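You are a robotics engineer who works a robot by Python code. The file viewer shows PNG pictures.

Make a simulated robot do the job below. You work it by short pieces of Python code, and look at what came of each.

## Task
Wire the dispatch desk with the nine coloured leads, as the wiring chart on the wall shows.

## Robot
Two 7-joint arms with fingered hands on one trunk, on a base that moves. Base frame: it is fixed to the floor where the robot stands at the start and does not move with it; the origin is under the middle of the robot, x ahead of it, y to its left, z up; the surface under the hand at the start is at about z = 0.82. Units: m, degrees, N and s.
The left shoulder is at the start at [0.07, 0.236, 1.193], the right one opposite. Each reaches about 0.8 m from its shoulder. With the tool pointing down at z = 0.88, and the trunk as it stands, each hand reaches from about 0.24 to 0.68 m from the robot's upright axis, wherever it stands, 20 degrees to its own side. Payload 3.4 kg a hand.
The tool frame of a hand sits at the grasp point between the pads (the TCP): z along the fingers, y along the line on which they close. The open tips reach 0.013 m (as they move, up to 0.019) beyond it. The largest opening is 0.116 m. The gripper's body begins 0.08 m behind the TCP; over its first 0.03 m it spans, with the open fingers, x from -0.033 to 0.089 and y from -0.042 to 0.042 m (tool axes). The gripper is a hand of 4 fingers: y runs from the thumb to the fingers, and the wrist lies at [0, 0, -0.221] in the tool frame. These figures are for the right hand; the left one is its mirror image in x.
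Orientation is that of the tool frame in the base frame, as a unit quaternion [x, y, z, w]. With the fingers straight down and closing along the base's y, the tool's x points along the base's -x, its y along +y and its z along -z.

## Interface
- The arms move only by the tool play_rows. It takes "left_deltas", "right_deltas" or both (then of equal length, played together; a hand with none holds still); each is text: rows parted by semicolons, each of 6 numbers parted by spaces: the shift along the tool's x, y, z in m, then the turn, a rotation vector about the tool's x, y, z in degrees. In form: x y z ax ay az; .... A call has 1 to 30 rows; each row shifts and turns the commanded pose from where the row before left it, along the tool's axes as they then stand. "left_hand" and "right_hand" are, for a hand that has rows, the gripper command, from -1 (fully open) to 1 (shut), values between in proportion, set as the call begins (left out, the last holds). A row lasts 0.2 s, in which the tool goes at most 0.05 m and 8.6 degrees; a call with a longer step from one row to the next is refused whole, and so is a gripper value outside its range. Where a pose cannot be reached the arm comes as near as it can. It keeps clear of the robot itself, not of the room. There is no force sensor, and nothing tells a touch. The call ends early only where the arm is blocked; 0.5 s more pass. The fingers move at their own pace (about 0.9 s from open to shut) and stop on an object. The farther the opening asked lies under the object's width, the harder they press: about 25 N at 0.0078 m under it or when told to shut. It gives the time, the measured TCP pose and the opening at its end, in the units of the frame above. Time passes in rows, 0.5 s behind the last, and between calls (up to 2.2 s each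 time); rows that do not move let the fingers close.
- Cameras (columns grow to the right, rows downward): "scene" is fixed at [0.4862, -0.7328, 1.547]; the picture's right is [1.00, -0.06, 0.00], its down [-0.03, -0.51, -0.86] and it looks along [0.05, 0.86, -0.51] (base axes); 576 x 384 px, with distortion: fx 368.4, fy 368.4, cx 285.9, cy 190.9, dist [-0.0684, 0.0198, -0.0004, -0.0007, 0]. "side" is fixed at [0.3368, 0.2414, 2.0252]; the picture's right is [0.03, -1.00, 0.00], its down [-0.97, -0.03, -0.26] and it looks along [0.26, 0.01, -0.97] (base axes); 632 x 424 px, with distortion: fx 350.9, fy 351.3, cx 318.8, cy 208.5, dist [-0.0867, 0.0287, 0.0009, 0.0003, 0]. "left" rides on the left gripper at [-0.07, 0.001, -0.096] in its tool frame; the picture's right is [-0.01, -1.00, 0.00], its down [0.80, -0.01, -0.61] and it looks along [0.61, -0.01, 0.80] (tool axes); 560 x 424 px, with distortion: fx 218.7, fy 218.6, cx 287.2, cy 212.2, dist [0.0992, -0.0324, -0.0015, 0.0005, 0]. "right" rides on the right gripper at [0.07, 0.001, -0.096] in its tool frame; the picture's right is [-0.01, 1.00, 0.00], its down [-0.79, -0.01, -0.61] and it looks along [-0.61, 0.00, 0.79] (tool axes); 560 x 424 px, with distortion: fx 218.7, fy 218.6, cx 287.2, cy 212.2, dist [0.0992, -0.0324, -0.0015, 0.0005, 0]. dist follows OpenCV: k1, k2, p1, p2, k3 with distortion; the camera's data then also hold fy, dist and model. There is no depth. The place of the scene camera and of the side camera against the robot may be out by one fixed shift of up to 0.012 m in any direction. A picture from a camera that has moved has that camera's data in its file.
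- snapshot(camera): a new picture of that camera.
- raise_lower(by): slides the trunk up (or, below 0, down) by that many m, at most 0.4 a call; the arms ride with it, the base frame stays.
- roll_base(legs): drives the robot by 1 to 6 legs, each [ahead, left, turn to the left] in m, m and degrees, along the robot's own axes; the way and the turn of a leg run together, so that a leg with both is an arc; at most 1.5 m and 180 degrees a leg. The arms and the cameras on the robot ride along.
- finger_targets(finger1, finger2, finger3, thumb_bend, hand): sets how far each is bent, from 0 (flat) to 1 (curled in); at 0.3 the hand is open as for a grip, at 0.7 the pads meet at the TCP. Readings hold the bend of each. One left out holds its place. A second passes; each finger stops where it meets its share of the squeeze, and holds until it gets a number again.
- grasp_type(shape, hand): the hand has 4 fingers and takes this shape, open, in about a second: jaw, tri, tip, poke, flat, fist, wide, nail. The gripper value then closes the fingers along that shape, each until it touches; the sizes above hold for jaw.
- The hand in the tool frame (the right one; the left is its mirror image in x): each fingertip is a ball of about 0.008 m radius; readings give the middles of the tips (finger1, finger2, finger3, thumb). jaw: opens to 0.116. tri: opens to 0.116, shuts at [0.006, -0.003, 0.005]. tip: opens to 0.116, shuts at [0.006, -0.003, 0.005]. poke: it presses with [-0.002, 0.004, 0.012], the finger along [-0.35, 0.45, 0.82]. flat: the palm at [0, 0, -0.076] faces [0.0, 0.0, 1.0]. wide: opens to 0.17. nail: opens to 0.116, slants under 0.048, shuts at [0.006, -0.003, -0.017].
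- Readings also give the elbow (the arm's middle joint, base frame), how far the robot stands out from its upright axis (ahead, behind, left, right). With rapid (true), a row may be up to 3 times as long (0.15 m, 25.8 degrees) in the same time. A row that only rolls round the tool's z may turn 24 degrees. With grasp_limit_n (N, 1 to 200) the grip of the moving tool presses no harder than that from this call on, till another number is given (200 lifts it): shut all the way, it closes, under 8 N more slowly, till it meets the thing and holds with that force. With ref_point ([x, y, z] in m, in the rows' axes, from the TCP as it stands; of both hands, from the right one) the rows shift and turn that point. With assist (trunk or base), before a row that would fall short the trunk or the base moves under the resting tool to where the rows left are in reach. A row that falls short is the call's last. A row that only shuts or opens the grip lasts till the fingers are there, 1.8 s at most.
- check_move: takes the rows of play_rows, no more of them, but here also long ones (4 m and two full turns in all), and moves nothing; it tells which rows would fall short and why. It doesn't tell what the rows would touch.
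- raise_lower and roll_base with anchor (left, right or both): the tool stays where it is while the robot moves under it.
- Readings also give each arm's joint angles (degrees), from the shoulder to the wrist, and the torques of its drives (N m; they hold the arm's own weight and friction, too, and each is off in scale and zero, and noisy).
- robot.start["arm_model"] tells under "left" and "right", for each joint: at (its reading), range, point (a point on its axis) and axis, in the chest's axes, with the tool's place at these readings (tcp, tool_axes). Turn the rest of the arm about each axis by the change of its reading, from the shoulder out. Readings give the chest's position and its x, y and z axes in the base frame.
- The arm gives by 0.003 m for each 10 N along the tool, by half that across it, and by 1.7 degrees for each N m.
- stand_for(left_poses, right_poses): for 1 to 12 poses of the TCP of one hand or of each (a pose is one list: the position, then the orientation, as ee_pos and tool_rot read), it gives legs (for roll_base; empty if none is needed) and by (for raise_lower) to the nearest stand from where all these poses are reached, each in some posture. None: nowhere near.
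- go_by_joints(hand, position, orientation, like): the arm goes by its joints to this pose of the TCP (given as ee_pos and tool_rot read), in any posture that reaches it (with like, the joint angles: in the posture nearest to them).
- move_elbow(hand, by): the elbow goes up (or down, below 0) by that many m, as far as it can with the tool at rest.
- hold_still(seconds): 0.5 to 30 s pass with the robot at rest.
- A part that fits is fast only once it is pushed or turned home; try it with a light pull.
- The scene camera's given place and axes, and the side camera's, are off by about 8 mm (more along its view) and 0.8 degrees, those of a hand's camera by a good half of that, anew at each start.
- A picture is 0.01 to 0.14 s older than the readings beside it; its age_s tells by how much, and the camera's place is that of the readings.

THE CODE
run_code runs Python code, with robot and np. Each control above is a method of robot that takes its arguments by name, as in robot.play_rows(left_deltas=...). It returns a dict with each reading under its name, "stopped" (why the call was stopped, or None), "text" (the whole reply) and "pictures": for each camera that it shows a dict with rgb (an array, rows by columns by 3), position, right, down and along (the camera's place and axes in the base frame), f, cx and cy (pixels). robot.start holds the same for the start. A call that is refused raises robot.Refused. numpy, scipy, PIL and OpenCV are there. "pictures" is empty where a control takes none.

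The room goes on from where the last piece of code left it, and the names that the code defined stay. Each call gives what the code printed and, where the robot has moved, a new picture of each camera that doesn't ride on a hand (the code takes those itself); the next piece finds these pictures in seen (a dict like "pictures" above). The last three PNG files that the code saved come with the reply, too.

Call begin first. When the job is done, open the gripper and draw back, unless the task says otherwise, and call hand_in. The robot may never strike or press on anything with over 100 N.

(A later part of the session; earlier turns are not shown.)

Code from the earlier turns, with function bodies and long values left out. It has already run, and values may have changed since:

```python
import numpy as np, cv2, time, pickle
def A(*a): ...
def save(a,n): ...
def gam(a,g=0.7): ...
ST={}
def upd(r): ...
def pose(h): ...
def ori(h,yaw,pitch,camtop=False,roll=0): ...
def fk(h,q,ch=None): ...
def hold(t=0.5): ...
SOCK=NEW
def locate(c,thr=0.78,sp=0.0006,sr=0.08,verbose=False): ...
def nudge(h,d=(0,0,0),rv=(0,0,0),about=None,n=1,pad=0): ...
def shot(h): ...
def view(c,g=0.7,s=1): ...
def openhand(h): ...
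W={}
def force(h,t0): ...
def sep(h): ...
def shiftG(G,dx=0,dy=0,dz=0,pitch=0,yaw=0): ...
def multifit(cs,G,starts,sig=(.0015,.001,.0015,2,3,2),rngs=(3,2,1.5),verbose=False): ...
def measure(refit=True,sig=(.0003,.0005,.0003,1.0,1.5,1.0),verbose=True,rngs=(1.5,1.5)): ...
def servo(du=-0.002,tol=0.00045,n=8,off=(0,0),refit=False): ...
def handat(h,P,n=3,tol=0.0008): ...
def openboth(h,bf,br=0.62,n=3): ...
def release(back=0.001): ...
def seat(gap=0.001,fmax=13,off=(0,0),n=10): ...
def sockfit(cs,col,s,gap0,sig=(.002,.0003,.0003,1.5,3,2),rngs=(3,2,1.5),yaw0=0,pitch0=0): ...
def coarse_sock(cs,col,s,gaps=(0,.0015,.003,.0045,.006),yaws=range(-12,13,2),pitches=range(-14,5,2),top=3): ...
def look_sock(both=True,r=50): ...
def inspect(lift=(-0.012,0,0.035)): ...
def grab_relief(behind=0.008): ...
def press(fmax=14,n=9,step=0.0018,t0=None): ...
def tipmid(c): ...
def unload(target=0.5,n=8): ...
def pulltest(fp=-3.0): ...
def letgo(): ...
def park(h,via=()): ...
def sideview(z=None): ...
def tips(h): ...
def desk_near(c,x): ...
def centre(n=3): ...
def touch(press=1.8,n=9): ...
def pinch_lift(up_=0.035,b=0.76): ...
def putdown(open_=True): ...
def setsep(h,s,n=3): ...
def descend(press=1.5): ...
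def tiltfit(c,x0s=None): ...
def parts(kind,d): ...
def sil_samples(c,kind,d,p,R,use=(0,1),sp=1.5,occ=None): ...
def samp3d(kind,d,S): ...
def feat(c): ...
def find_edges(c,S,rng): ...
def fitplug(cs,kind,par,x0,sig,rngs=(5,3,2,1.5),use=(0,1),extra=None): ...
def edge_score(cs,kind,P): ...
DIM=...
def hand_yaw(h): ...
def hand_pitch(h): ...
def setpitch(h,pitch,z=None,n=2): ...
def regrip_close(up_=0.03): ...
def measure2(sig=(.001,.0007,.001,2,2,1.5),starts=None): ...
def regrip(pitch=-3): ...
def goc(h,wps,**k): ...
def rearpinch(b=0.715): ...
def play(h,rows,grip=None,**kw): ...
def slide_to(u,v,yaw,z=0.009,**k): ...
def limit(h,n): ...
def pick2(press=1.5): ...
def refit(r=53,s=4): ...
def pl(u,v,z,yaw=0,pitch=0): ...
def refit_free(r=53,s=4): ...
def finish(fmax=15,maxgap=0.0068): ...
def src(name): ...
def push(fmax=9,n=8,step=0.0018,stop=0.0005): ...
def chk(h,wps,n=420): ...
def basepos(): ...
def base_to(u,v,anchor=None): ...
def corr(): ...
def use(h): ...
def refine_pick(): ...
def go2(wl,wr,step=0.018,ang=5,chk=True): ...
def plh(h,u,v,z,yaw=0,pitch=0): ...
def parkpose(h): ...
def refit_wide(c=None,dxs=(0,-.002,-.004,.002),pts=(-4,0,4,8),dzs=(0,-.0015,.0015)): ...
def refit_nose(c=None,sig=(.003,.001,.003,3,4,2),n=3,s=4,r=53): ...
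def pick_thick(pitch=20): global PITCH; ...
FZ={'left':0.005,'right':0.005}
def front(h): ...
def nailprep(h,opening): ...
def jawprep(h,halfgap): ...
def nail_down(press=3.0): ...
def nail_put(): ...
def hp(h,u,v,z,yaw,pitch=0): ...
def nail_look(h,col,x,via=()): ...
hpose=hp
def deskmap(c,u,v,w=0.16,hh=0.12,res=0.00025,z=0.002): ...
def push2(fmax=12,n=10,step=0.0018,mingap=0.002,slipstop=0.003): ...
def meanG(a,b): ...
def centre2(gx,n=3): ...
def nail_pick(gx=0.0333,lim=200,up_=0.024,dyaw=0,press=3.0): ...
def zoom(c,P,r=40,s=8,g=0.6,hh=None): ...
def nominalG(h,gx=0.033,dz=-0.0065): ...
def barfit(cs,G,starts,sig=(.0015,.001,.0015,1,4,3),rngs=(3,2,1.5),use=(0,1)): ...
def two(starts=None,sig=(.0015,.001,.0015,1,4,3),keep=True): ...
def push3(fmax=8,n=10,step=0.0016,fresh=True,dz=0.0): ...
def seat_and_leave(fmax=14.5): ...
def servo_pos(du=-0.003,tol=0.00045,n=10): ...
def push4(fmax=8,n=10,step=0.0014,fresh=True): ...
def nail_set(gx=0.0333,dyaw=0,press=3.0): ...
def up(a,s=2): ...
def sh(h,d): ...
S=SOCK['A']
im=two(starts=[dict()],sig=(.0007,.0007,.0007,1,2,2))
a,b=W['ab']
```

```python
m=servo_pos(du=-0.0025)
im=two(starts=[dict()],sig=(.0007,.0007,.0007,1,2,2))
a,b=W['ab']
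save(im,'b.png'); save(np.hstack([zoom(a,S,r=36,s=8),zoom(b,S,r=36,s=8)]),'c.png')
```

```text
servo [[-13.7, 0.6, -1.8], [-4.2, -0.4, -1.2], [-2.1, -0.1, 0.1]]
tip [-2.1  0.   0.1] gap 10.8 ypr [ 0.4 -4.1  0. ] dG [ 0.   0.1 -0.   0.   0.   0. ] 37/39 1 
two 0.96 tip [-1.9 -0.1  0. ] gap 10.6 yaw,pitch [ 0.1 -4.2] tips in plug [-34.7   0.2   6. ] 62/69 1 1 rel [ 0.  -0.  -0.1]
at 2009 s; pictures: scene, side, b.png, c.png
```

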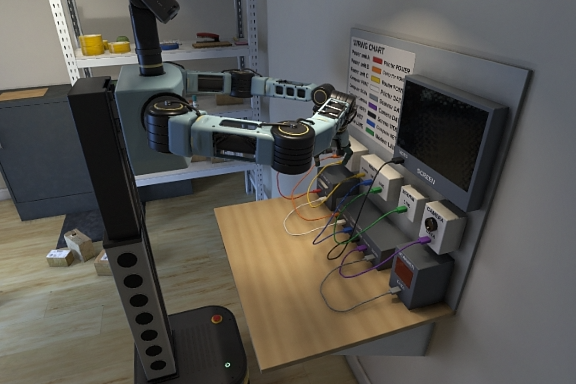

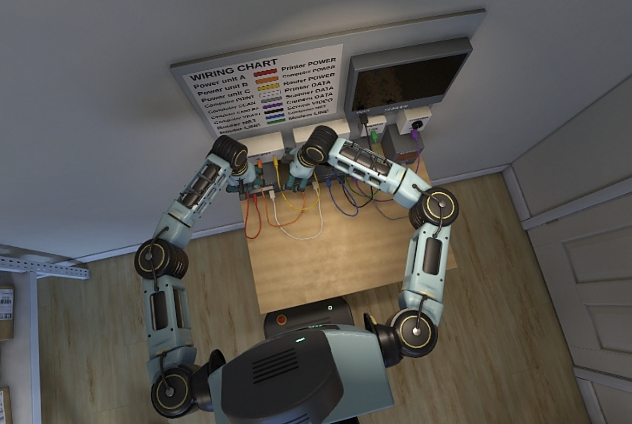

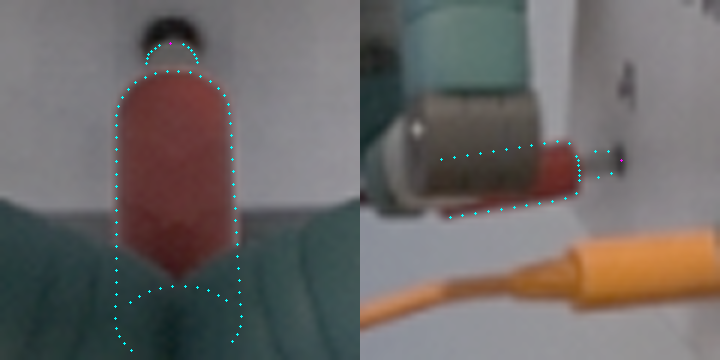

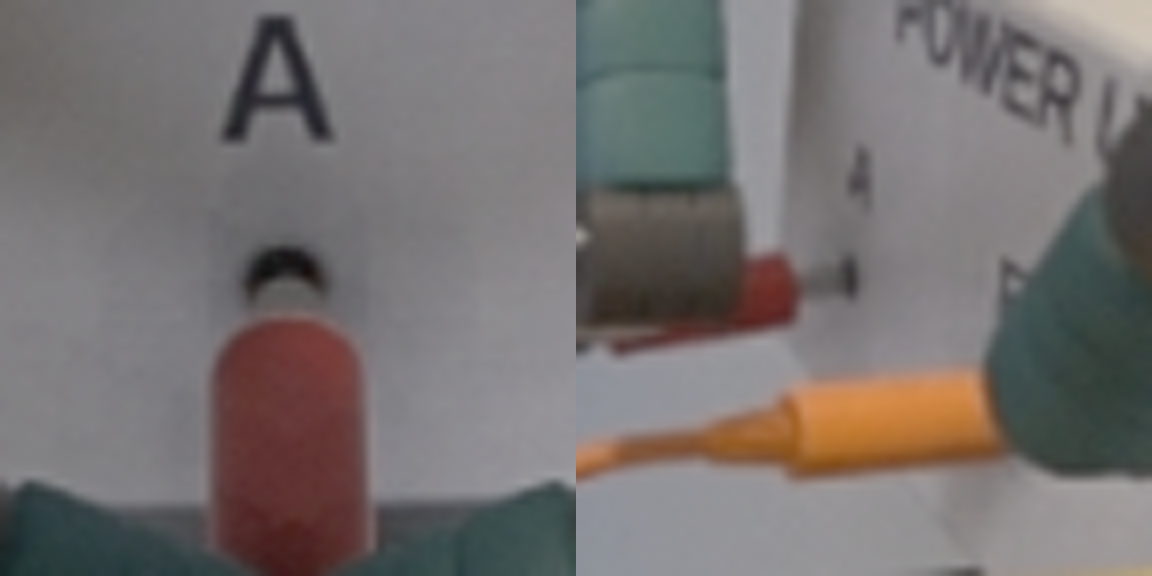

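```python
im=push4(fmax=12,n=12); save(im,'a.png')
```

```text
two 0.97 tip [-1.4 -0.5  0.6] gap 10.1 yaw,pitch [-0.3 -4.9] tips in plug [-34.3  -0.1   6.1] 60/68 1 1 rel [ 0.1 -0.1 -0.1]
     hand gap 9.7 off [-0.4  0.2] k 0.0 F [-0.  -0.1 -0.7] sep 13.5
two 0.97 tip [-0.3 -0.1  0.1] gap 9.0 yaw,pitch [-0.5 -4.7] tips in plug [-34.6  -0.2   5.8] 62/67 1 1 rel [-0.1  0.1  0.1]
     hand gap 8.9 off [ 0.1 -0.4] k 0.0 F [ 1.  -0.6 -0.7] sep 13.5
two 0.97 tip [ 0.7 -0.  -0. ] gap 8.0 yaw,pitch [-0.4 -2.7] tips in plug [-35.2  -0.2   5.7] 65/70 1 1 rel [-0.1  0.  -0.1]
     hand gap 8.3 off [-0.   0.8] k 0.0 F [ 3.3 -1.1 -0.2] sep 13.5
two 0.96 tip [ 2.   0.  -0.3] gap 6.7 yaw,pitch [-0.1 -2.2] tips in plug [-34.8  -0.1   5.2] 52/65 1 1 rel [-0.1  0.1  0.1]
     hand gap 6.6 off [-0.1  0.5] k 0.1 F [ 6.3 -1.8  0.1] sep 13.5
two 0.96 tip [ 2.9 -0.   0.1] gap 5.8 yaw,pitch [ 0.7 -1.6] tips in plug [-35.   -0.2   5.6] 58/64 1 1 rel [ 0. -0. -0.]
     hand gap 5.9 off [-0.9  1.7] k 0.6 F [ 7.6 -2.5 -0.2] sep 12.4
two 0.92 tip [ 3.6 -0.  -0.2] gap 5.1 yaw,pitch [0.1 0.1] tips in plug [-35.2  -0.1   5.3] 53/63 1 1 rel [-0.1  0.1  0. ]
     hand gap 5.2 off [-0.3  2.4] k 0.9 F [ 9.8 -2.6  1.3] sep 13.2
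two 0.97 tip [ 4.3  0.  -0.2] gap 4.4 yaw,pitch [0.1 0.3] tips in plug [-35.3  -0.    5.2] 46/61 1 1 rel [-0.1  0.  -0. ]
     hand gap 4.5 off [-0.2  2.5] k 1.0 F [13.7 -3.1  1.1] sep 13.2
at 2014 s; pictures: scene, side, a.png
```

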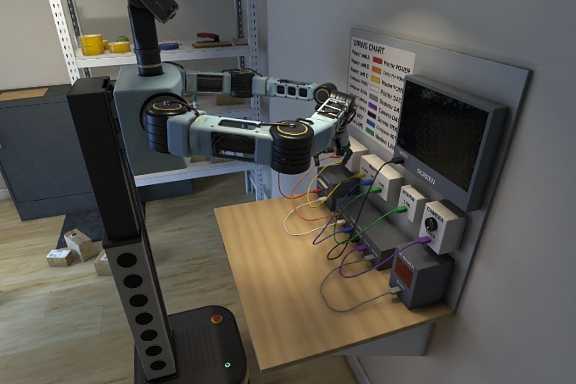

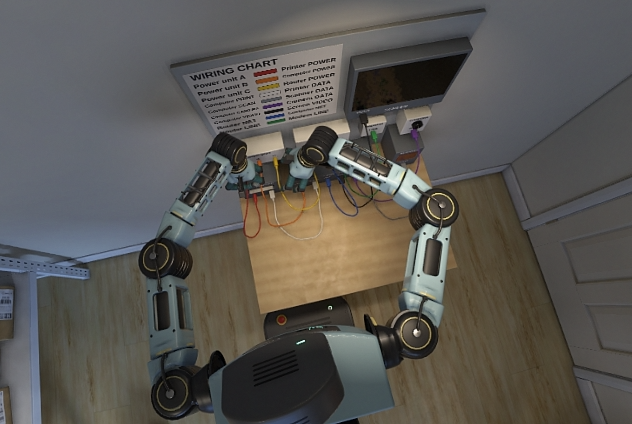

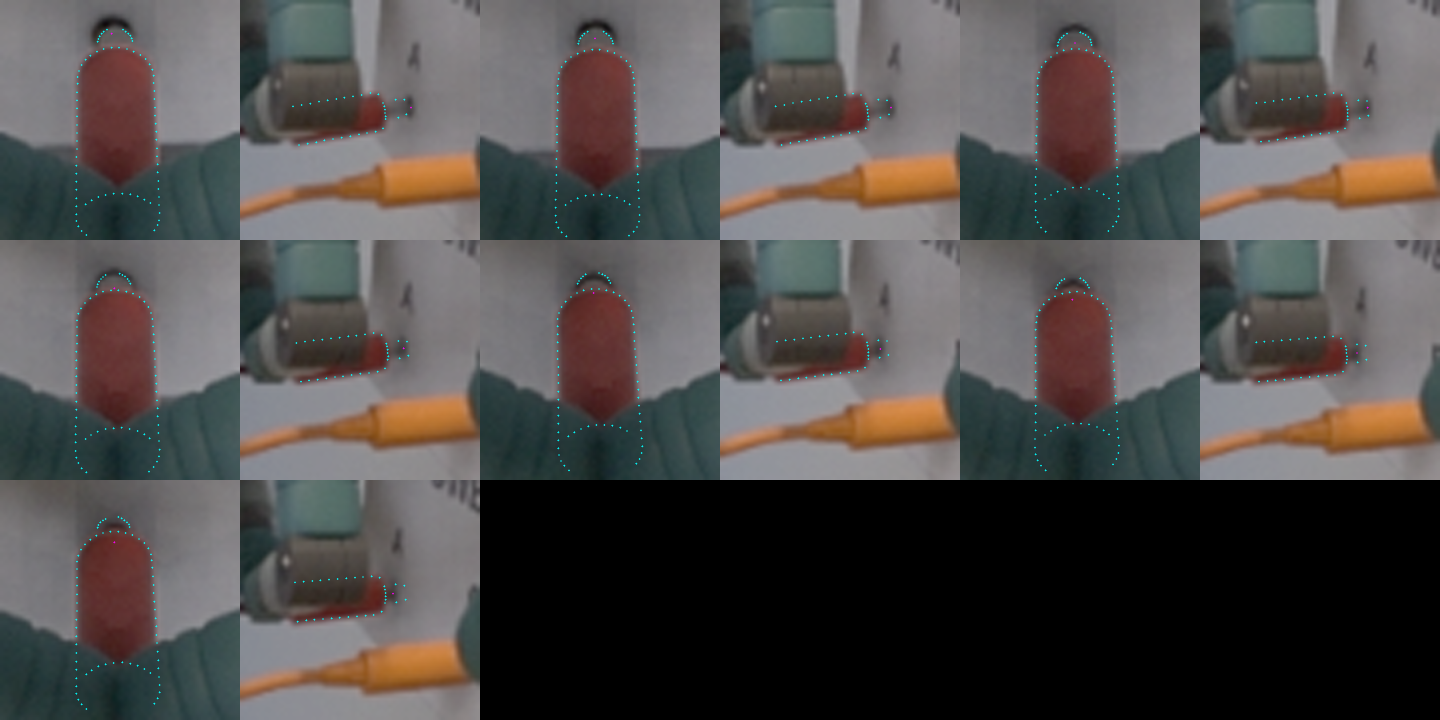

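```python
h='left'
P,Q,pts,axs=fk(h,ST[h+'_joint angles']); Pf=P+Q@front(h); J=np.cross(axs,Pf-pts)
dt=A(ST[h+'_joint torques'])-W['t0']; F=force(h,W['t0'])
print('dt',dt.round(2)); print('fit',(J@F).round(2)); print('pure u 13N',(J@A(13,0,0)).round(2)); print(ST[h+'_joint angles'], pts[-1], pose(h)[0])
a,b=W['ab']; save(np.hstack([view(a,s=1.4),view(b,s=1.4)]),'a.png'); save(np.hstack([zoom(a,S,r=70,s=5),zoom(b,S,r=70,s=5)]),'c.png')
sc=seen['scene']['rgb']; sd=seen['side']['rgb']; save(np.hstack([up(sc[70:190,270:400],5),up(sd[110:230,180:310],5)]),'b.png')
```

```text
dt [ 5.01  1.16  0.74 -1.33 -1.28  2.55  0.04]
fit [ 3.96  0.53  1.62 -1.18 -1.4   2.5  -0.05]
pure u 13N [ 3.24  2.15  0.8  -1.97 -1.78  1.98  0.01]
[81.6, 7.9, -83.0, 51.0, 82.1, -92.3, -49.5] [0.4003 0.2805 1.172 ] [0.3908 0.2832 1.0025]
at 2014 s; pictures: a.png, c.png, b.png
```

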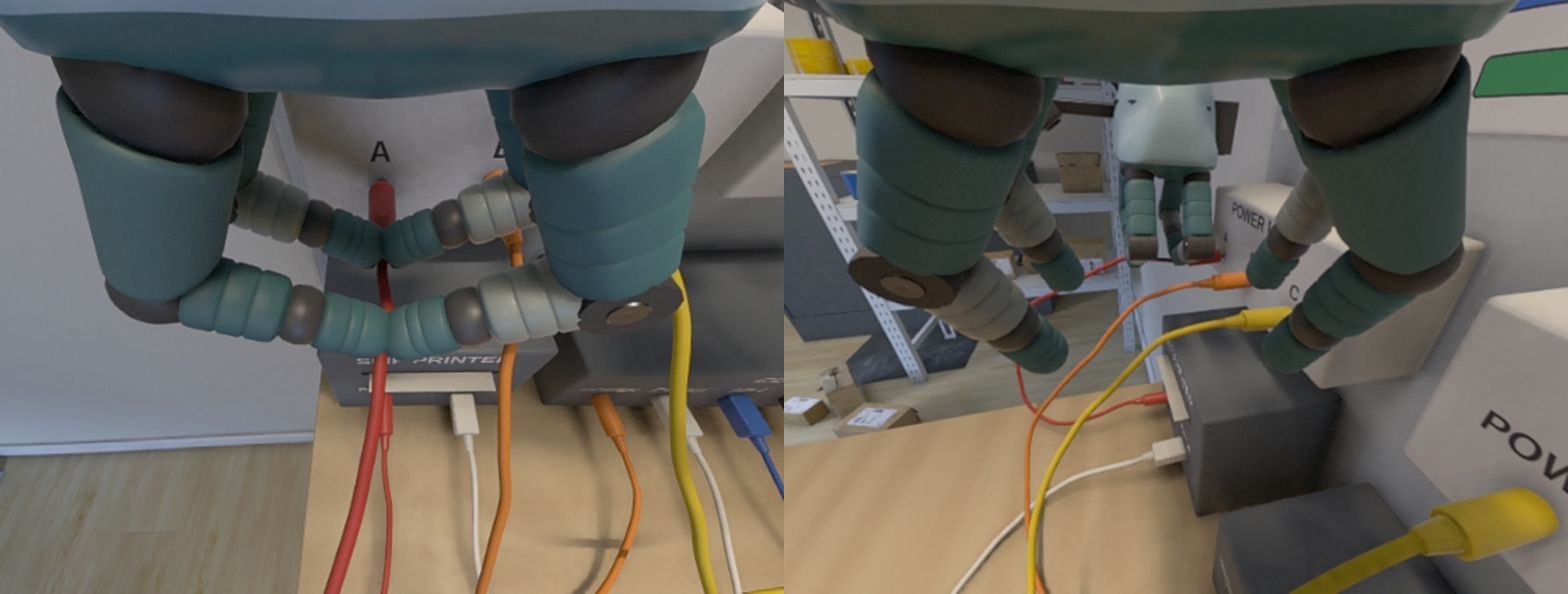

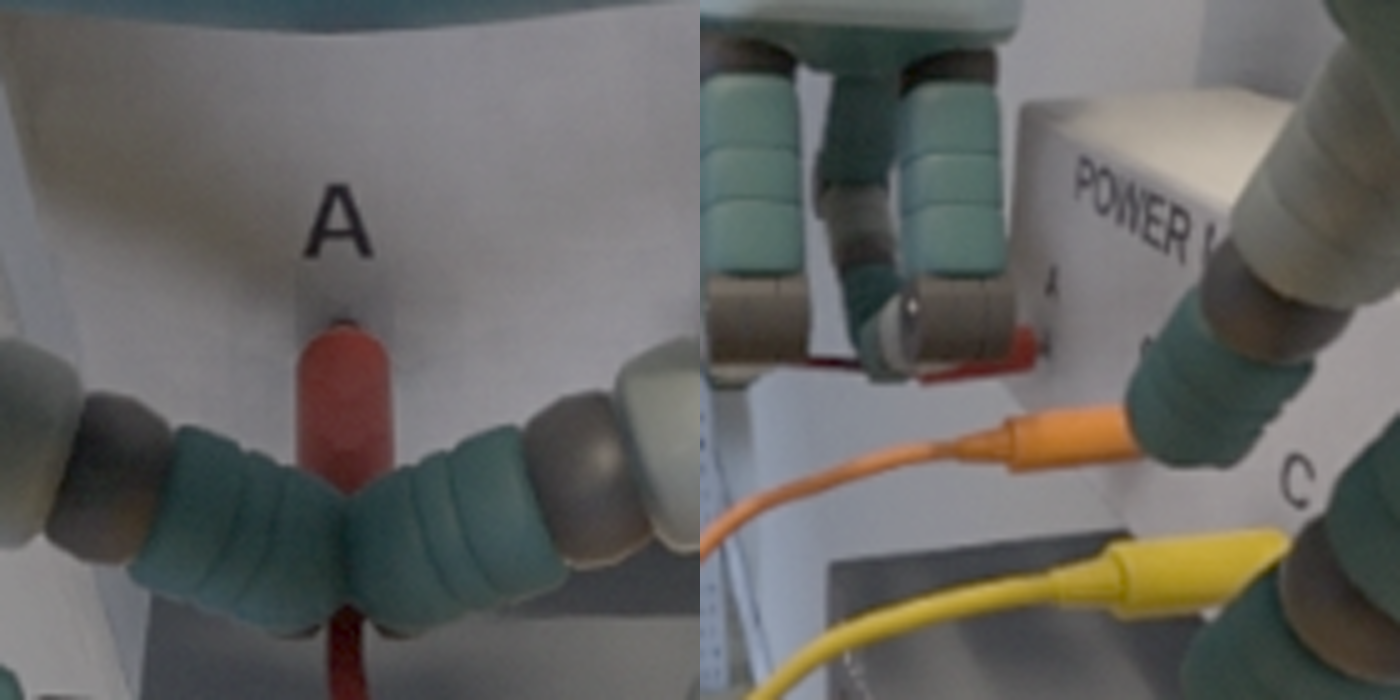

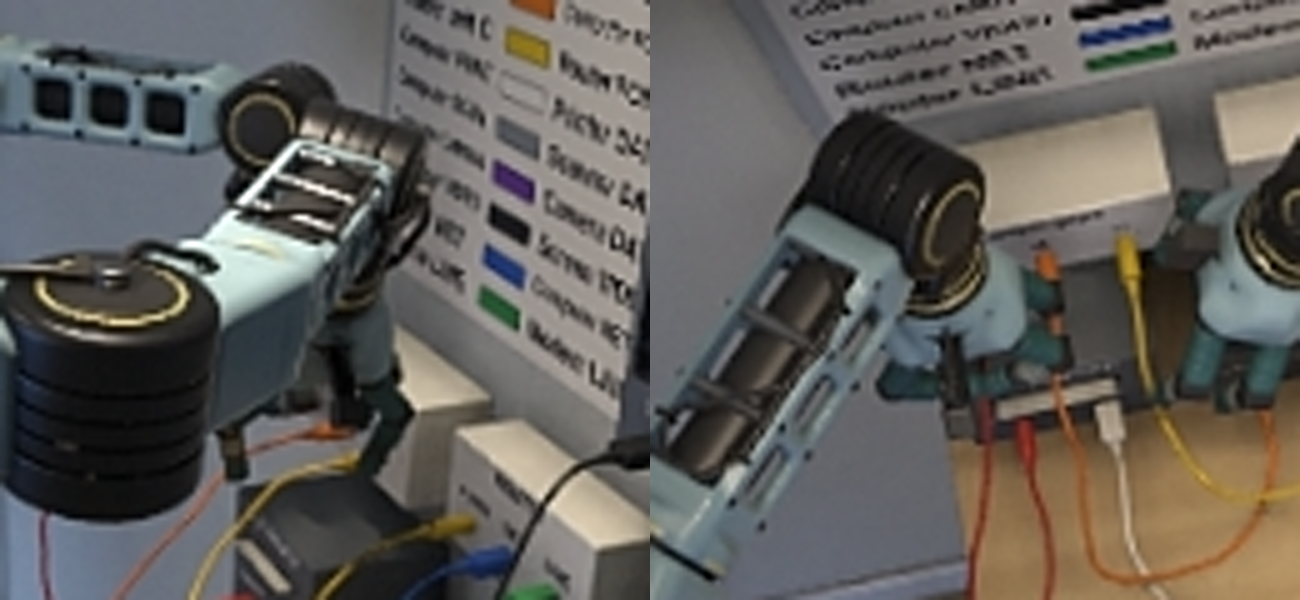

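```python
im=push4(fmax=20,n=6,fresh=False); save(im,'a.png')
a,b=W['ab']; save(np.hstack([zoom(a,S,r=36,s=8),zoom(b,S,r=36,s=8)]),'c.png')
```

```text
two 0.95 tip [ 4.6 -0.1 -0.4] gap 4.0 yaw,pitch [-0.7  3.3] tips in plug [-35.9  -0.1   5.2] 46/60 1 1 rel [-0. -0. -0.]
     hand gap 4.5 off [0.2 4.6] k 1.0 F [15.3 -3.3  0.9] sep 13.2
two 0.97 tip [ 7.4 -0.1 -0.1] gap 1.3 yaw,pitch [-0.7  1. ] tips in plug [-35.1  -0.2   5.3] 46/61 1 1 rel [ 0.2 -0.   0.1]
     hand gap 1.2 off [0.1 3.1] k 1.0 F [11.5 -2.9 -0.1] sep 13.2
two 0.97 tip [ 8.  -0.1 -0.2] gap 0.7 yaw,pitch [-1.   1.2] tips in plug [-35.3  -0.1   5.3] 46/60 1 1 rel [0. 0. 0.]
     hand gap 0.8 off [0.5 3.3] k 1.0 F [11.8 -2.2 -0.2] sep 13.2
two 0.97 tip [ 8.9 -0.1 -0.3] gap -0.2 yaw,pitch [0.2 1.7] tips in plug [-35.6  -0.1   5.4] 45/59 1 1 rel [0. 0. 0.]
     hand gap 0.1 off [-0.4  3.7] k 1.0 F [15.7 -4.3  0.4] sep 13.2
at 2016 s; pictures: scene, side, a.png, c.png
```

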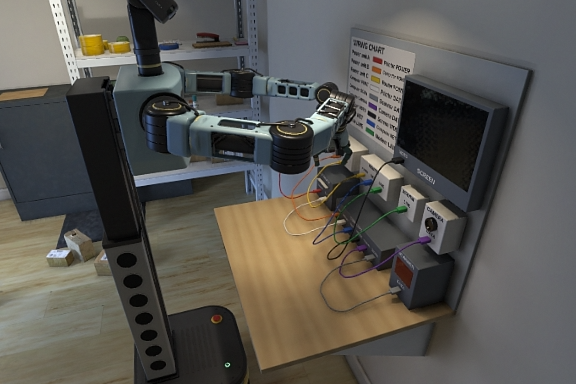

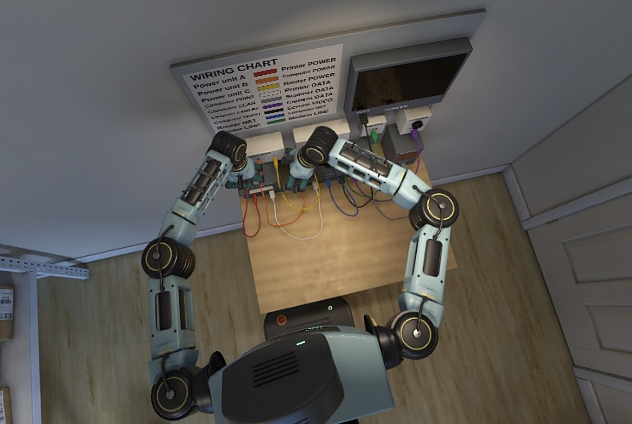

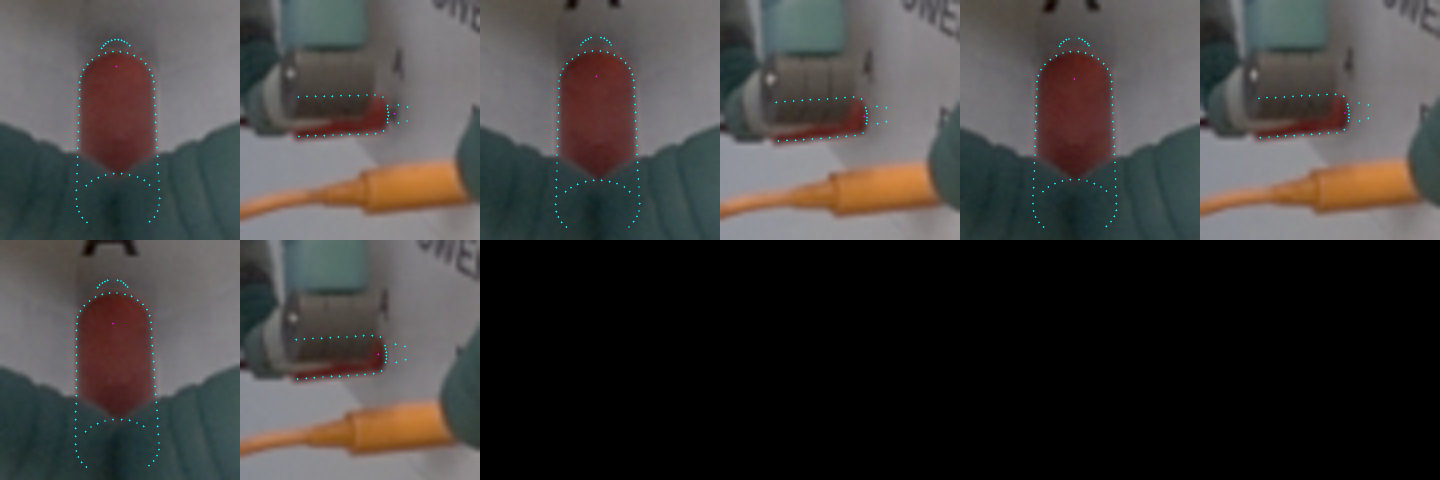

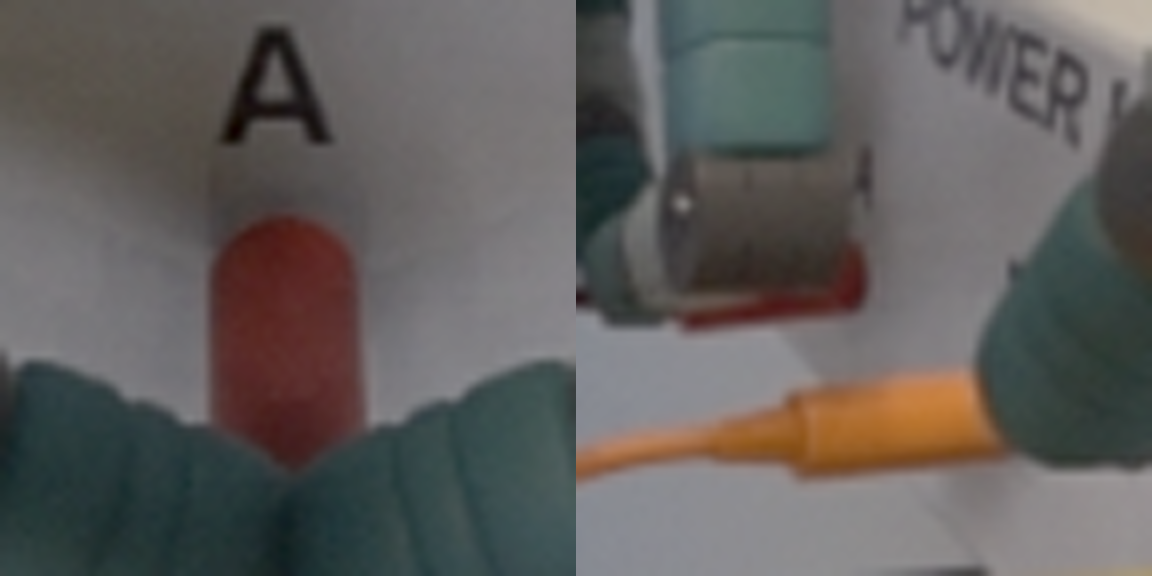

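```python
nudge('left',(0,0,-0.0008),pad=1)
im=seat_and_leave(fmax=18); save(im,'a.png')
a=locate(shot('left')); b=locate(shot('right')); save(np.hstack([view(a),view(b)]),'b.png'); save(np.hstack([zoom(a,S,r=36,s=8),zoom(b,S,r=36,s=8)]),'c.png')
```

```text
seat u -35.2 F 17.7
  seat u -35.1 F 20.5
pull: u -35.8 -> -35.8 at F -3.9
pressed again: u -35.5 F 15.2
own view: gap 0.1 [-0.  -0.3  0.1] {'n': 64, 'good': 58, 'med': 0.15}
two views: gap 0.2 [ 0.  -0.8  0.2] {'n': 100, 'good': 95, 'med': 0.14}
at 2027 s; pictures: scene, side, a.png, b.png, c.png
```

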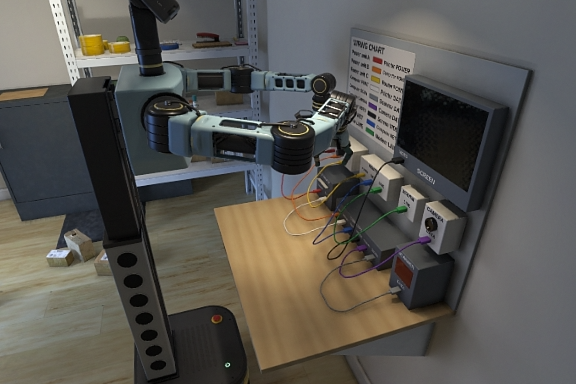

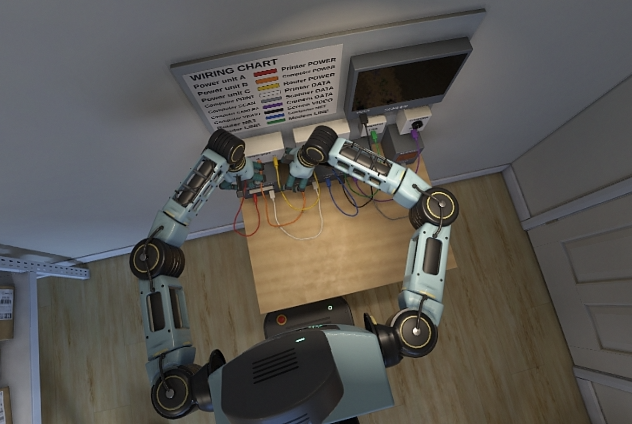

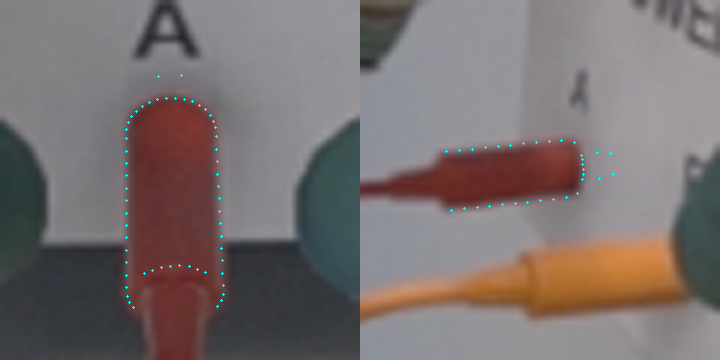

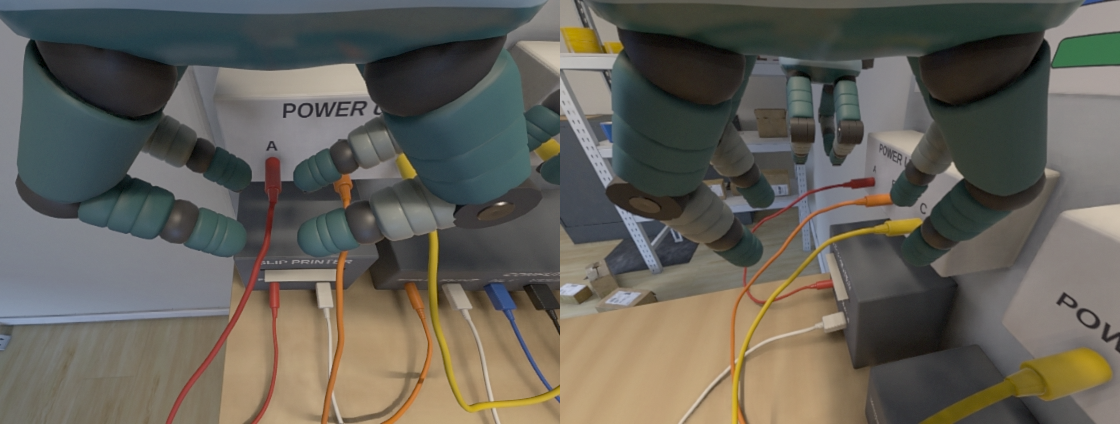

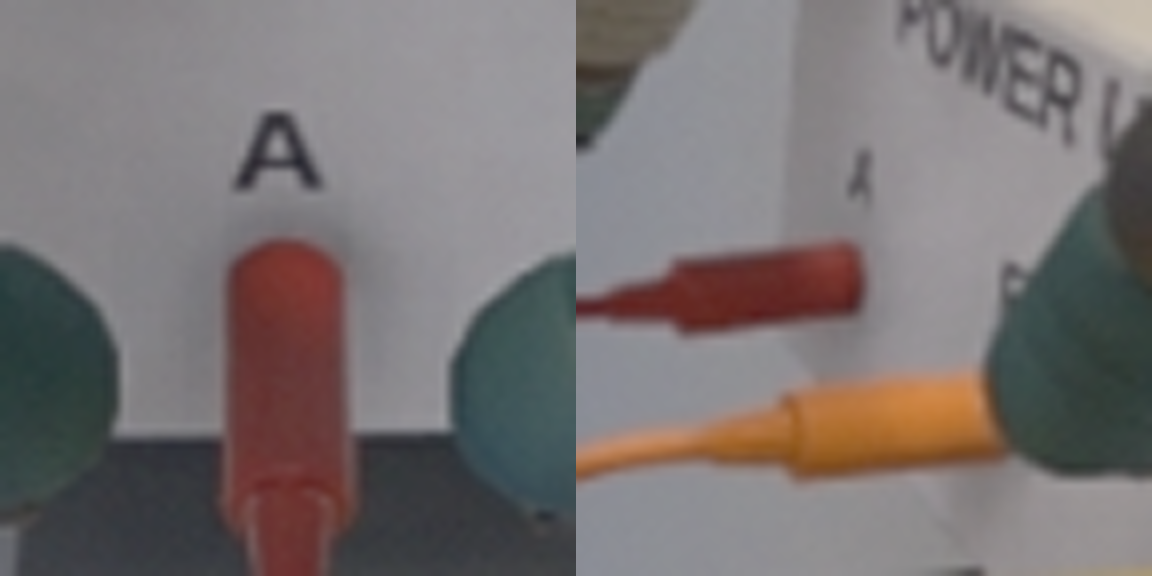

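```python
go2([hpose('left',0.37,0.30,1.07,0,0),hpose('left',0.29,0.33,1.09,0,5)],
    [(A(0.35,0.135,1.085),ori('right',70,20)),(A(0.25,0.08,1.10),ori('right',30,10))],step=0.016,ang=5)
openhand('left'); openhand('right'); FZ['left']=0.005; FZ['right']=0.005; hold()
a=locate(shot('left')); b=locate(shot('right')); save(np.hstack([view(a),view(b)]),'b.png')
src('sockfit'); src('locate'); print(DIM); print(SOCK)
```

```text
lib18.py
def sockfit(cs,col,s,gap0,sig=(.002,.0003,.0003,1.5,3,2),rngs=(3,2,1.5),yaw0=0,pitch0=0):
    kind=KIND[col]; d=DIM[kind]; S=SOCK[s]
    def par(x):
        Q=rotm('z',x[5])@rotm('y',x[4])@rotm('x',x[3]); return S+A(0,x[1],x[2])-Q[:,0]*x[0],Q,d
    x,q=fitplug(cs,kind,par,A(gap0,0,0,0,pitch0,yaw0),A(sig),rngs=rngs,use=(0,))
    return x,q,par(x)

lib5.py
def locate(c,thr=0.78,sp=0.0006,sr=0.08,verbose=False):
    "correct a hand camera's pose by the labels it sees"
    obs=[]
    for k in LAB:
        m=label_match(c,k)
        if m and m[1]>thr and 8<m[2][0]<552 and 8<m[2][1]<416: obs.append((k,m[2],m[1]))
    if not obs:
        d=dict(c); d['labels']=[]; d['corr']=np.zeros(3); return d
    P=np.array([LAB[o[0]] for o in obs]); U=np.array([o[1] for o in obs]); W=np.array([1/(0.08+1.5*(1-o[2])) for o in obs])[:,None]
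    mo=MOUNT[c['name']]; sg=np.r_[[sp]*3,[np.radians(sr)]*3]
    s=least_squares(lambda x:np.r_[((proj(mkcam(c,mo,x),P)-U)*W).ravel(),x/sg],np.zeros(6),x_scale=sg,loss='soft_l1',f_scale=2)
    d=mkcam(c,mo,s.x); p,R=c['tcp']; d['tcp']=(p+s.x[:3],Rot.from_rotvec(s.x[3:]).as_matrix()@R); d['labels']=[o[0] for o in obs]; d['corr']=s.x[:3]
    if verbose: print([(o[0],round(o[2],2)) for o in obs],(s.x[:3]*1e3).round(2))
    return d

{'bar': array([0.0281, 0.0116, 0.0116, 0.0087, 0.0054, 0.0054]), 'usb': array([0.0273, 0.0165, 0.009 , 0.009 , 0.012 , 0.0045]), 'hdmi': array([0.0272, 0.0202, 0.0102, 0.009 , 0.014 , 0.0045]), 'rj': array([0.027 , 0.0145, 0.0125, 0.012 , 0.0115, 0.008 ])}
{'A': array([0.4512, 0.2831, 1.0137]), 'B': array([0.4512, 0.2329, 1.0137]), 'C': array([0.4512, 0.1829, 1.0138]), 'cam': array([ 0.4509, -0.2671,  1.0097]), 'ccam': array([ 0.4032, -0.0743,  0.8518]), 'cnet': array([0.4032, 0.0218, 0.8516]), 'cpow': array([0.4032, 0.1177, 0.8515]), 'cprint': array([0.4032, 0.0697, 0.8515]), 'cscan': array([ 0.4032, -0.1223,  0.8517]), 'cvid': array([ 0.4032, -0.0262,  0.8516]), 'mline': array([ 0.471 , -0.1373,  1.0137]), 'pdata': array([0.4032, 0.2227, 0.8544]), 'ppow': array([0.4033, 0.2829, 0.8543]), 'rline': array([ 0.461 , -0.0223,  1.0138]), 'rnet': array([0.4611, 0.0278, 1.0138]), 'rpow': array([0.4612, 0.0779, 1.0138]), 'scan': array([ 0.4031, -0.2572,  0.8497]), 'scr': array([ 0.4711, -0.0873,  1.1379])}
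at 2035 s; pictures: scene, side, b.png
```

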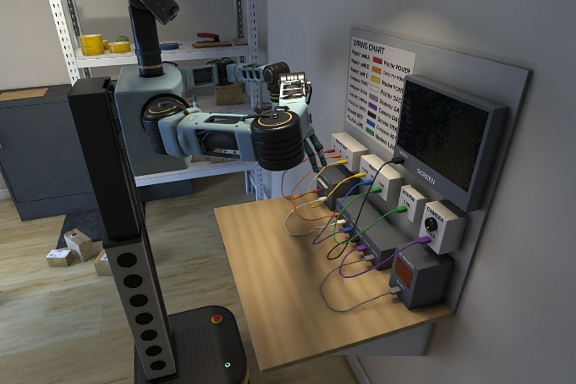

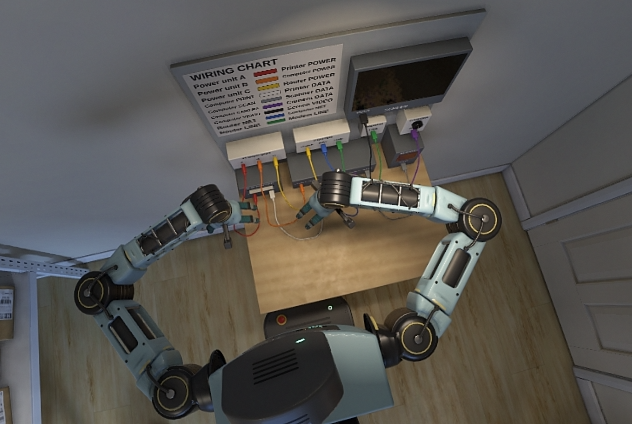

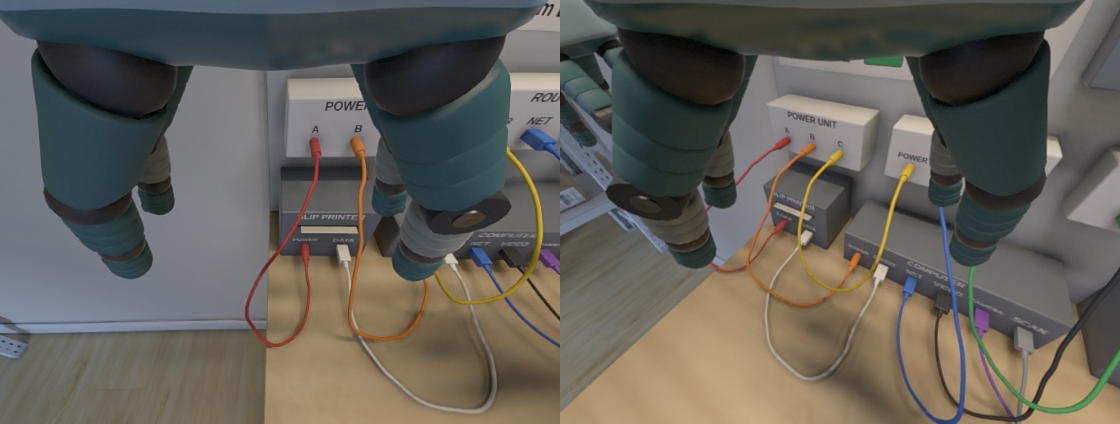

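```python
goc('right',[(A(0.18,-0.02,1.10),ori('right',10,0))],step=0.025); 
goc('left',[(A(0.20,0.34,1.10),ori('left',0,0))],step=0.025); hold()
base_to(-0.20,0.05)
p=pose('left')[0]; print(p,pose('right')[0])
wp=[(A(0.20,0.24,1.10),ori('left',y,0)) for y in(45,90,135,180)]
chk('left',wp+[(A(0.30,0.233,1.07),ori('left',0,10,camtop=True)),(A(0.395,0.233,1.05),ori('left',0,15,camtop=True)),(A(0.395,0.03,1.06),ori('left',0,15,camtop=True))])
```

```text
base [-0.1965  0.0484  0.6   ]
[0.1822 0.1725 1.0999] [ 0.1603 -0.1852  1.0996]
left OK
at 2041 s; pictures: scene, side
```

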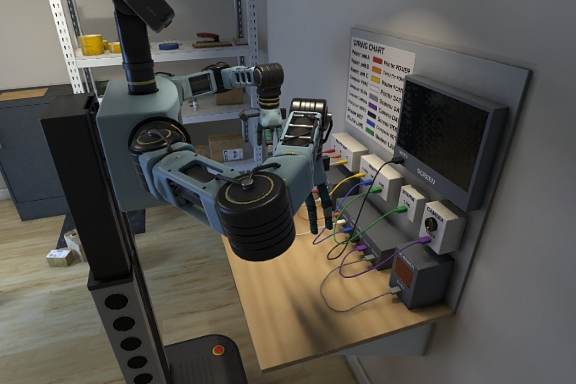

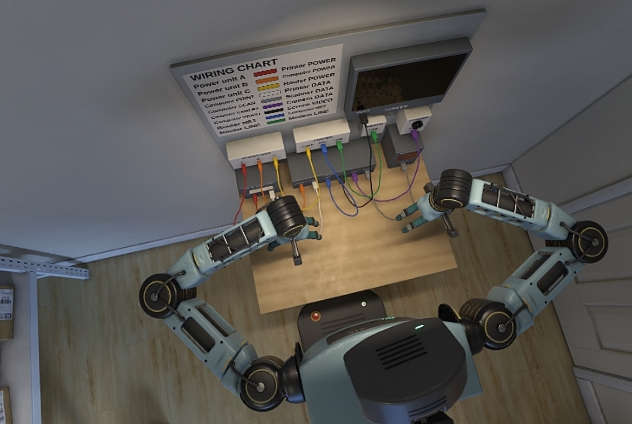

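```python
goc('left',wp+[(A(0.30,0.233,1.07),ori('left',0,10,camtop=True)),(A(0.39,0.233,1.05),ori('left',0,15,camtop=True))],step=0.022,ang=7); hold()
c=locate(shot('left')); print(c['position'],c['labels']); cA=c
save(up(gam(c['rgb'],0.7),2),'a.png')
def zo(c,P,r=30,s=8,g=0.7,hh=None): return zoom(c,P,r,s,g,hh)[::-1,::-1]
save(np.hstack([zo(c,SOCK[k]-A(0.012,0,0),r=36,s=6) for k in'ABC']),'b.png')
for k,col in zip('ABC',('red','orange','yellow')):
    x,q,P=sockfit([c],col,k,0,rngs=(3,2,1.5,1.5)); print(k,(x[:3]*1e3).round(2),x[3:].round(1),q)
```

```text
[0.43   0.2328 1.158 ] []
A [-0.24  0.12  0.04] [ 0.  -0.2 -0.1] {'n': 88, 'good': 38, 'med': 0.04}
B [-1.5  -1.34  0.06] [-0.1  1.   0.1] {'n': 88, 'good': 71, 'med': 0.15}
C [-1.05 -1.39  0.52] [-0.1  0.1 -0.7] {'n': 87, 'good': 70, 'med': 0.17}
at 2050 s; pictures: scene, side, a.png, b.png
```

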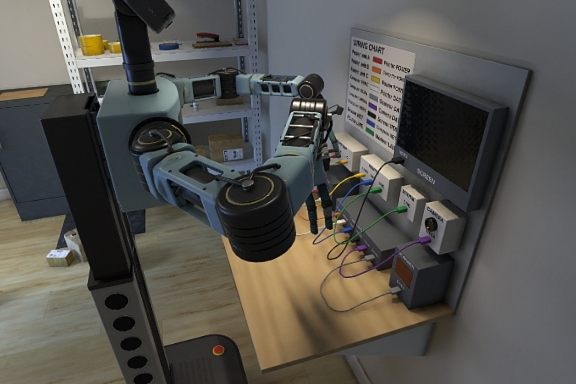

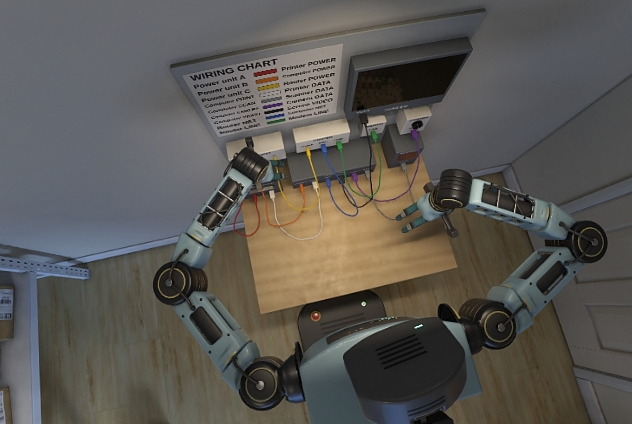

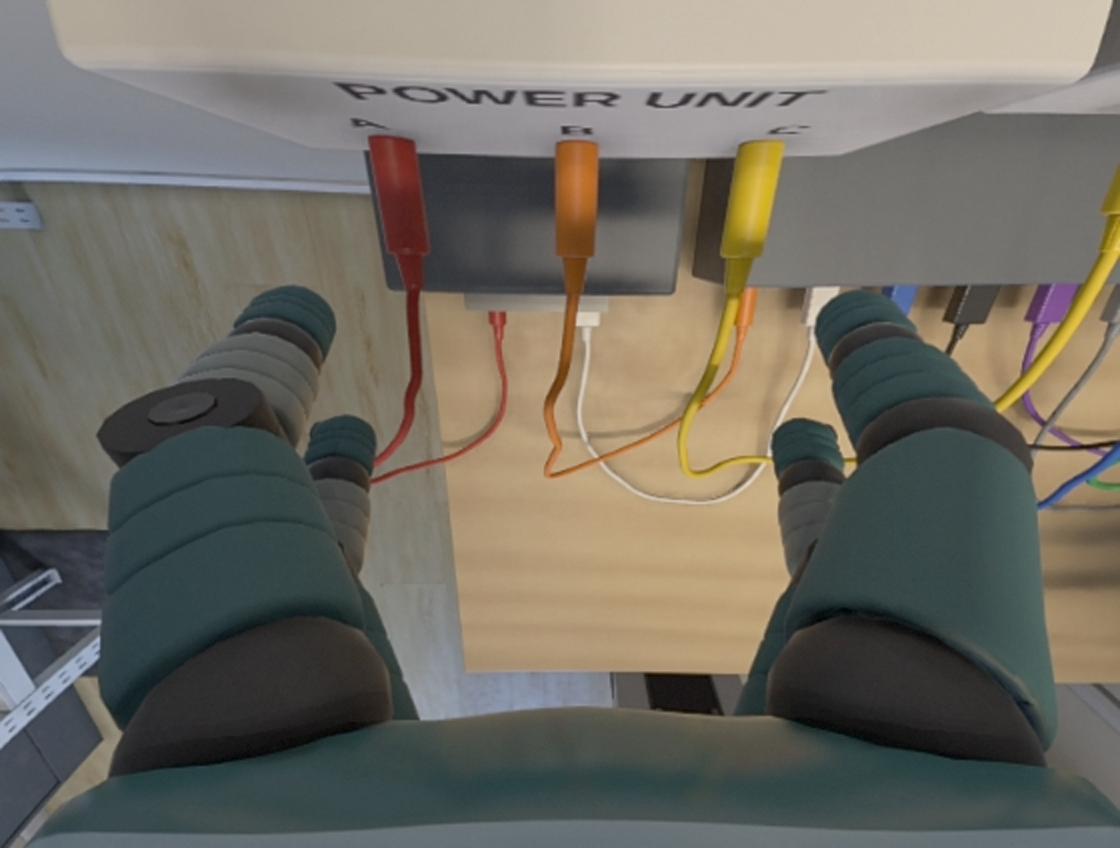

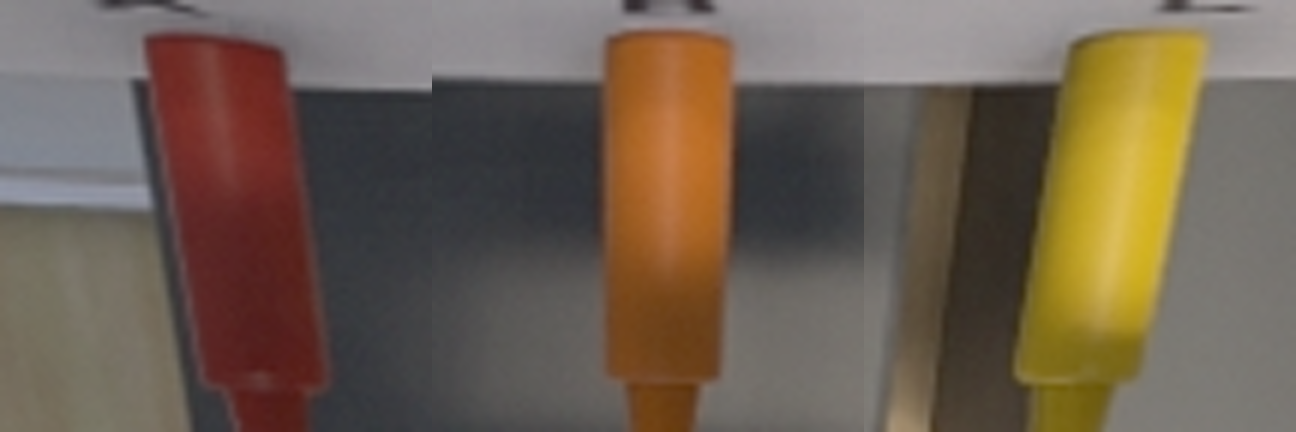

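```python
goc('left',[(A(0.39,0.20,1.065),ori('left',0,15,camtop=True)),(A(0.395,0.06,1.065),ori('left',0,15,camtop=True)),(A(0.402,0.032,1.052),ori('left',0,15,camtop=True))],step=0.018,ang=7); hold()
c=locate(shot('left')); print(c['position'],c['labels']); cR=c
save(up(gam(c['rgb'],0.7),2),'a.png')
ks=('rpow','rnet','rline')
save(np.hstack([zo(c,SOCK[k]-A(0.012,0,0),r=38,s=6) for k in ks]),'b.png')
for k,col in zip(ks,('yellow','blue','green')):
    x,q,P=sockfit([c],col,k,0,sig=(.002,.001,.0003,1.5,3,2),rngs=(4,3,2,1.5,1.5)); print(k,(x[:3]*1e3).round(2),x[3:].round(1),q)
```

```text
[0.4388 0.0303 1.1625] []
rpow [-1.34 -2.03 -0.13] [-0.  -1.4 -0.2] {'n': 85, 'good': 85, 'med': 0.07}
rnet [-0.63 -1.94  0.11] [ 0.1  3.9 -0.1] {'n': 97, 'good': 95, 'med': 0.11}
rline [-0.89 -1.86  0.09] [-0.6 -0.1 -0.7] {'n': 102, 'good': 96, 'med': 0.06}
at 2055 s; pictures: scene, side, a.png, b.png
```

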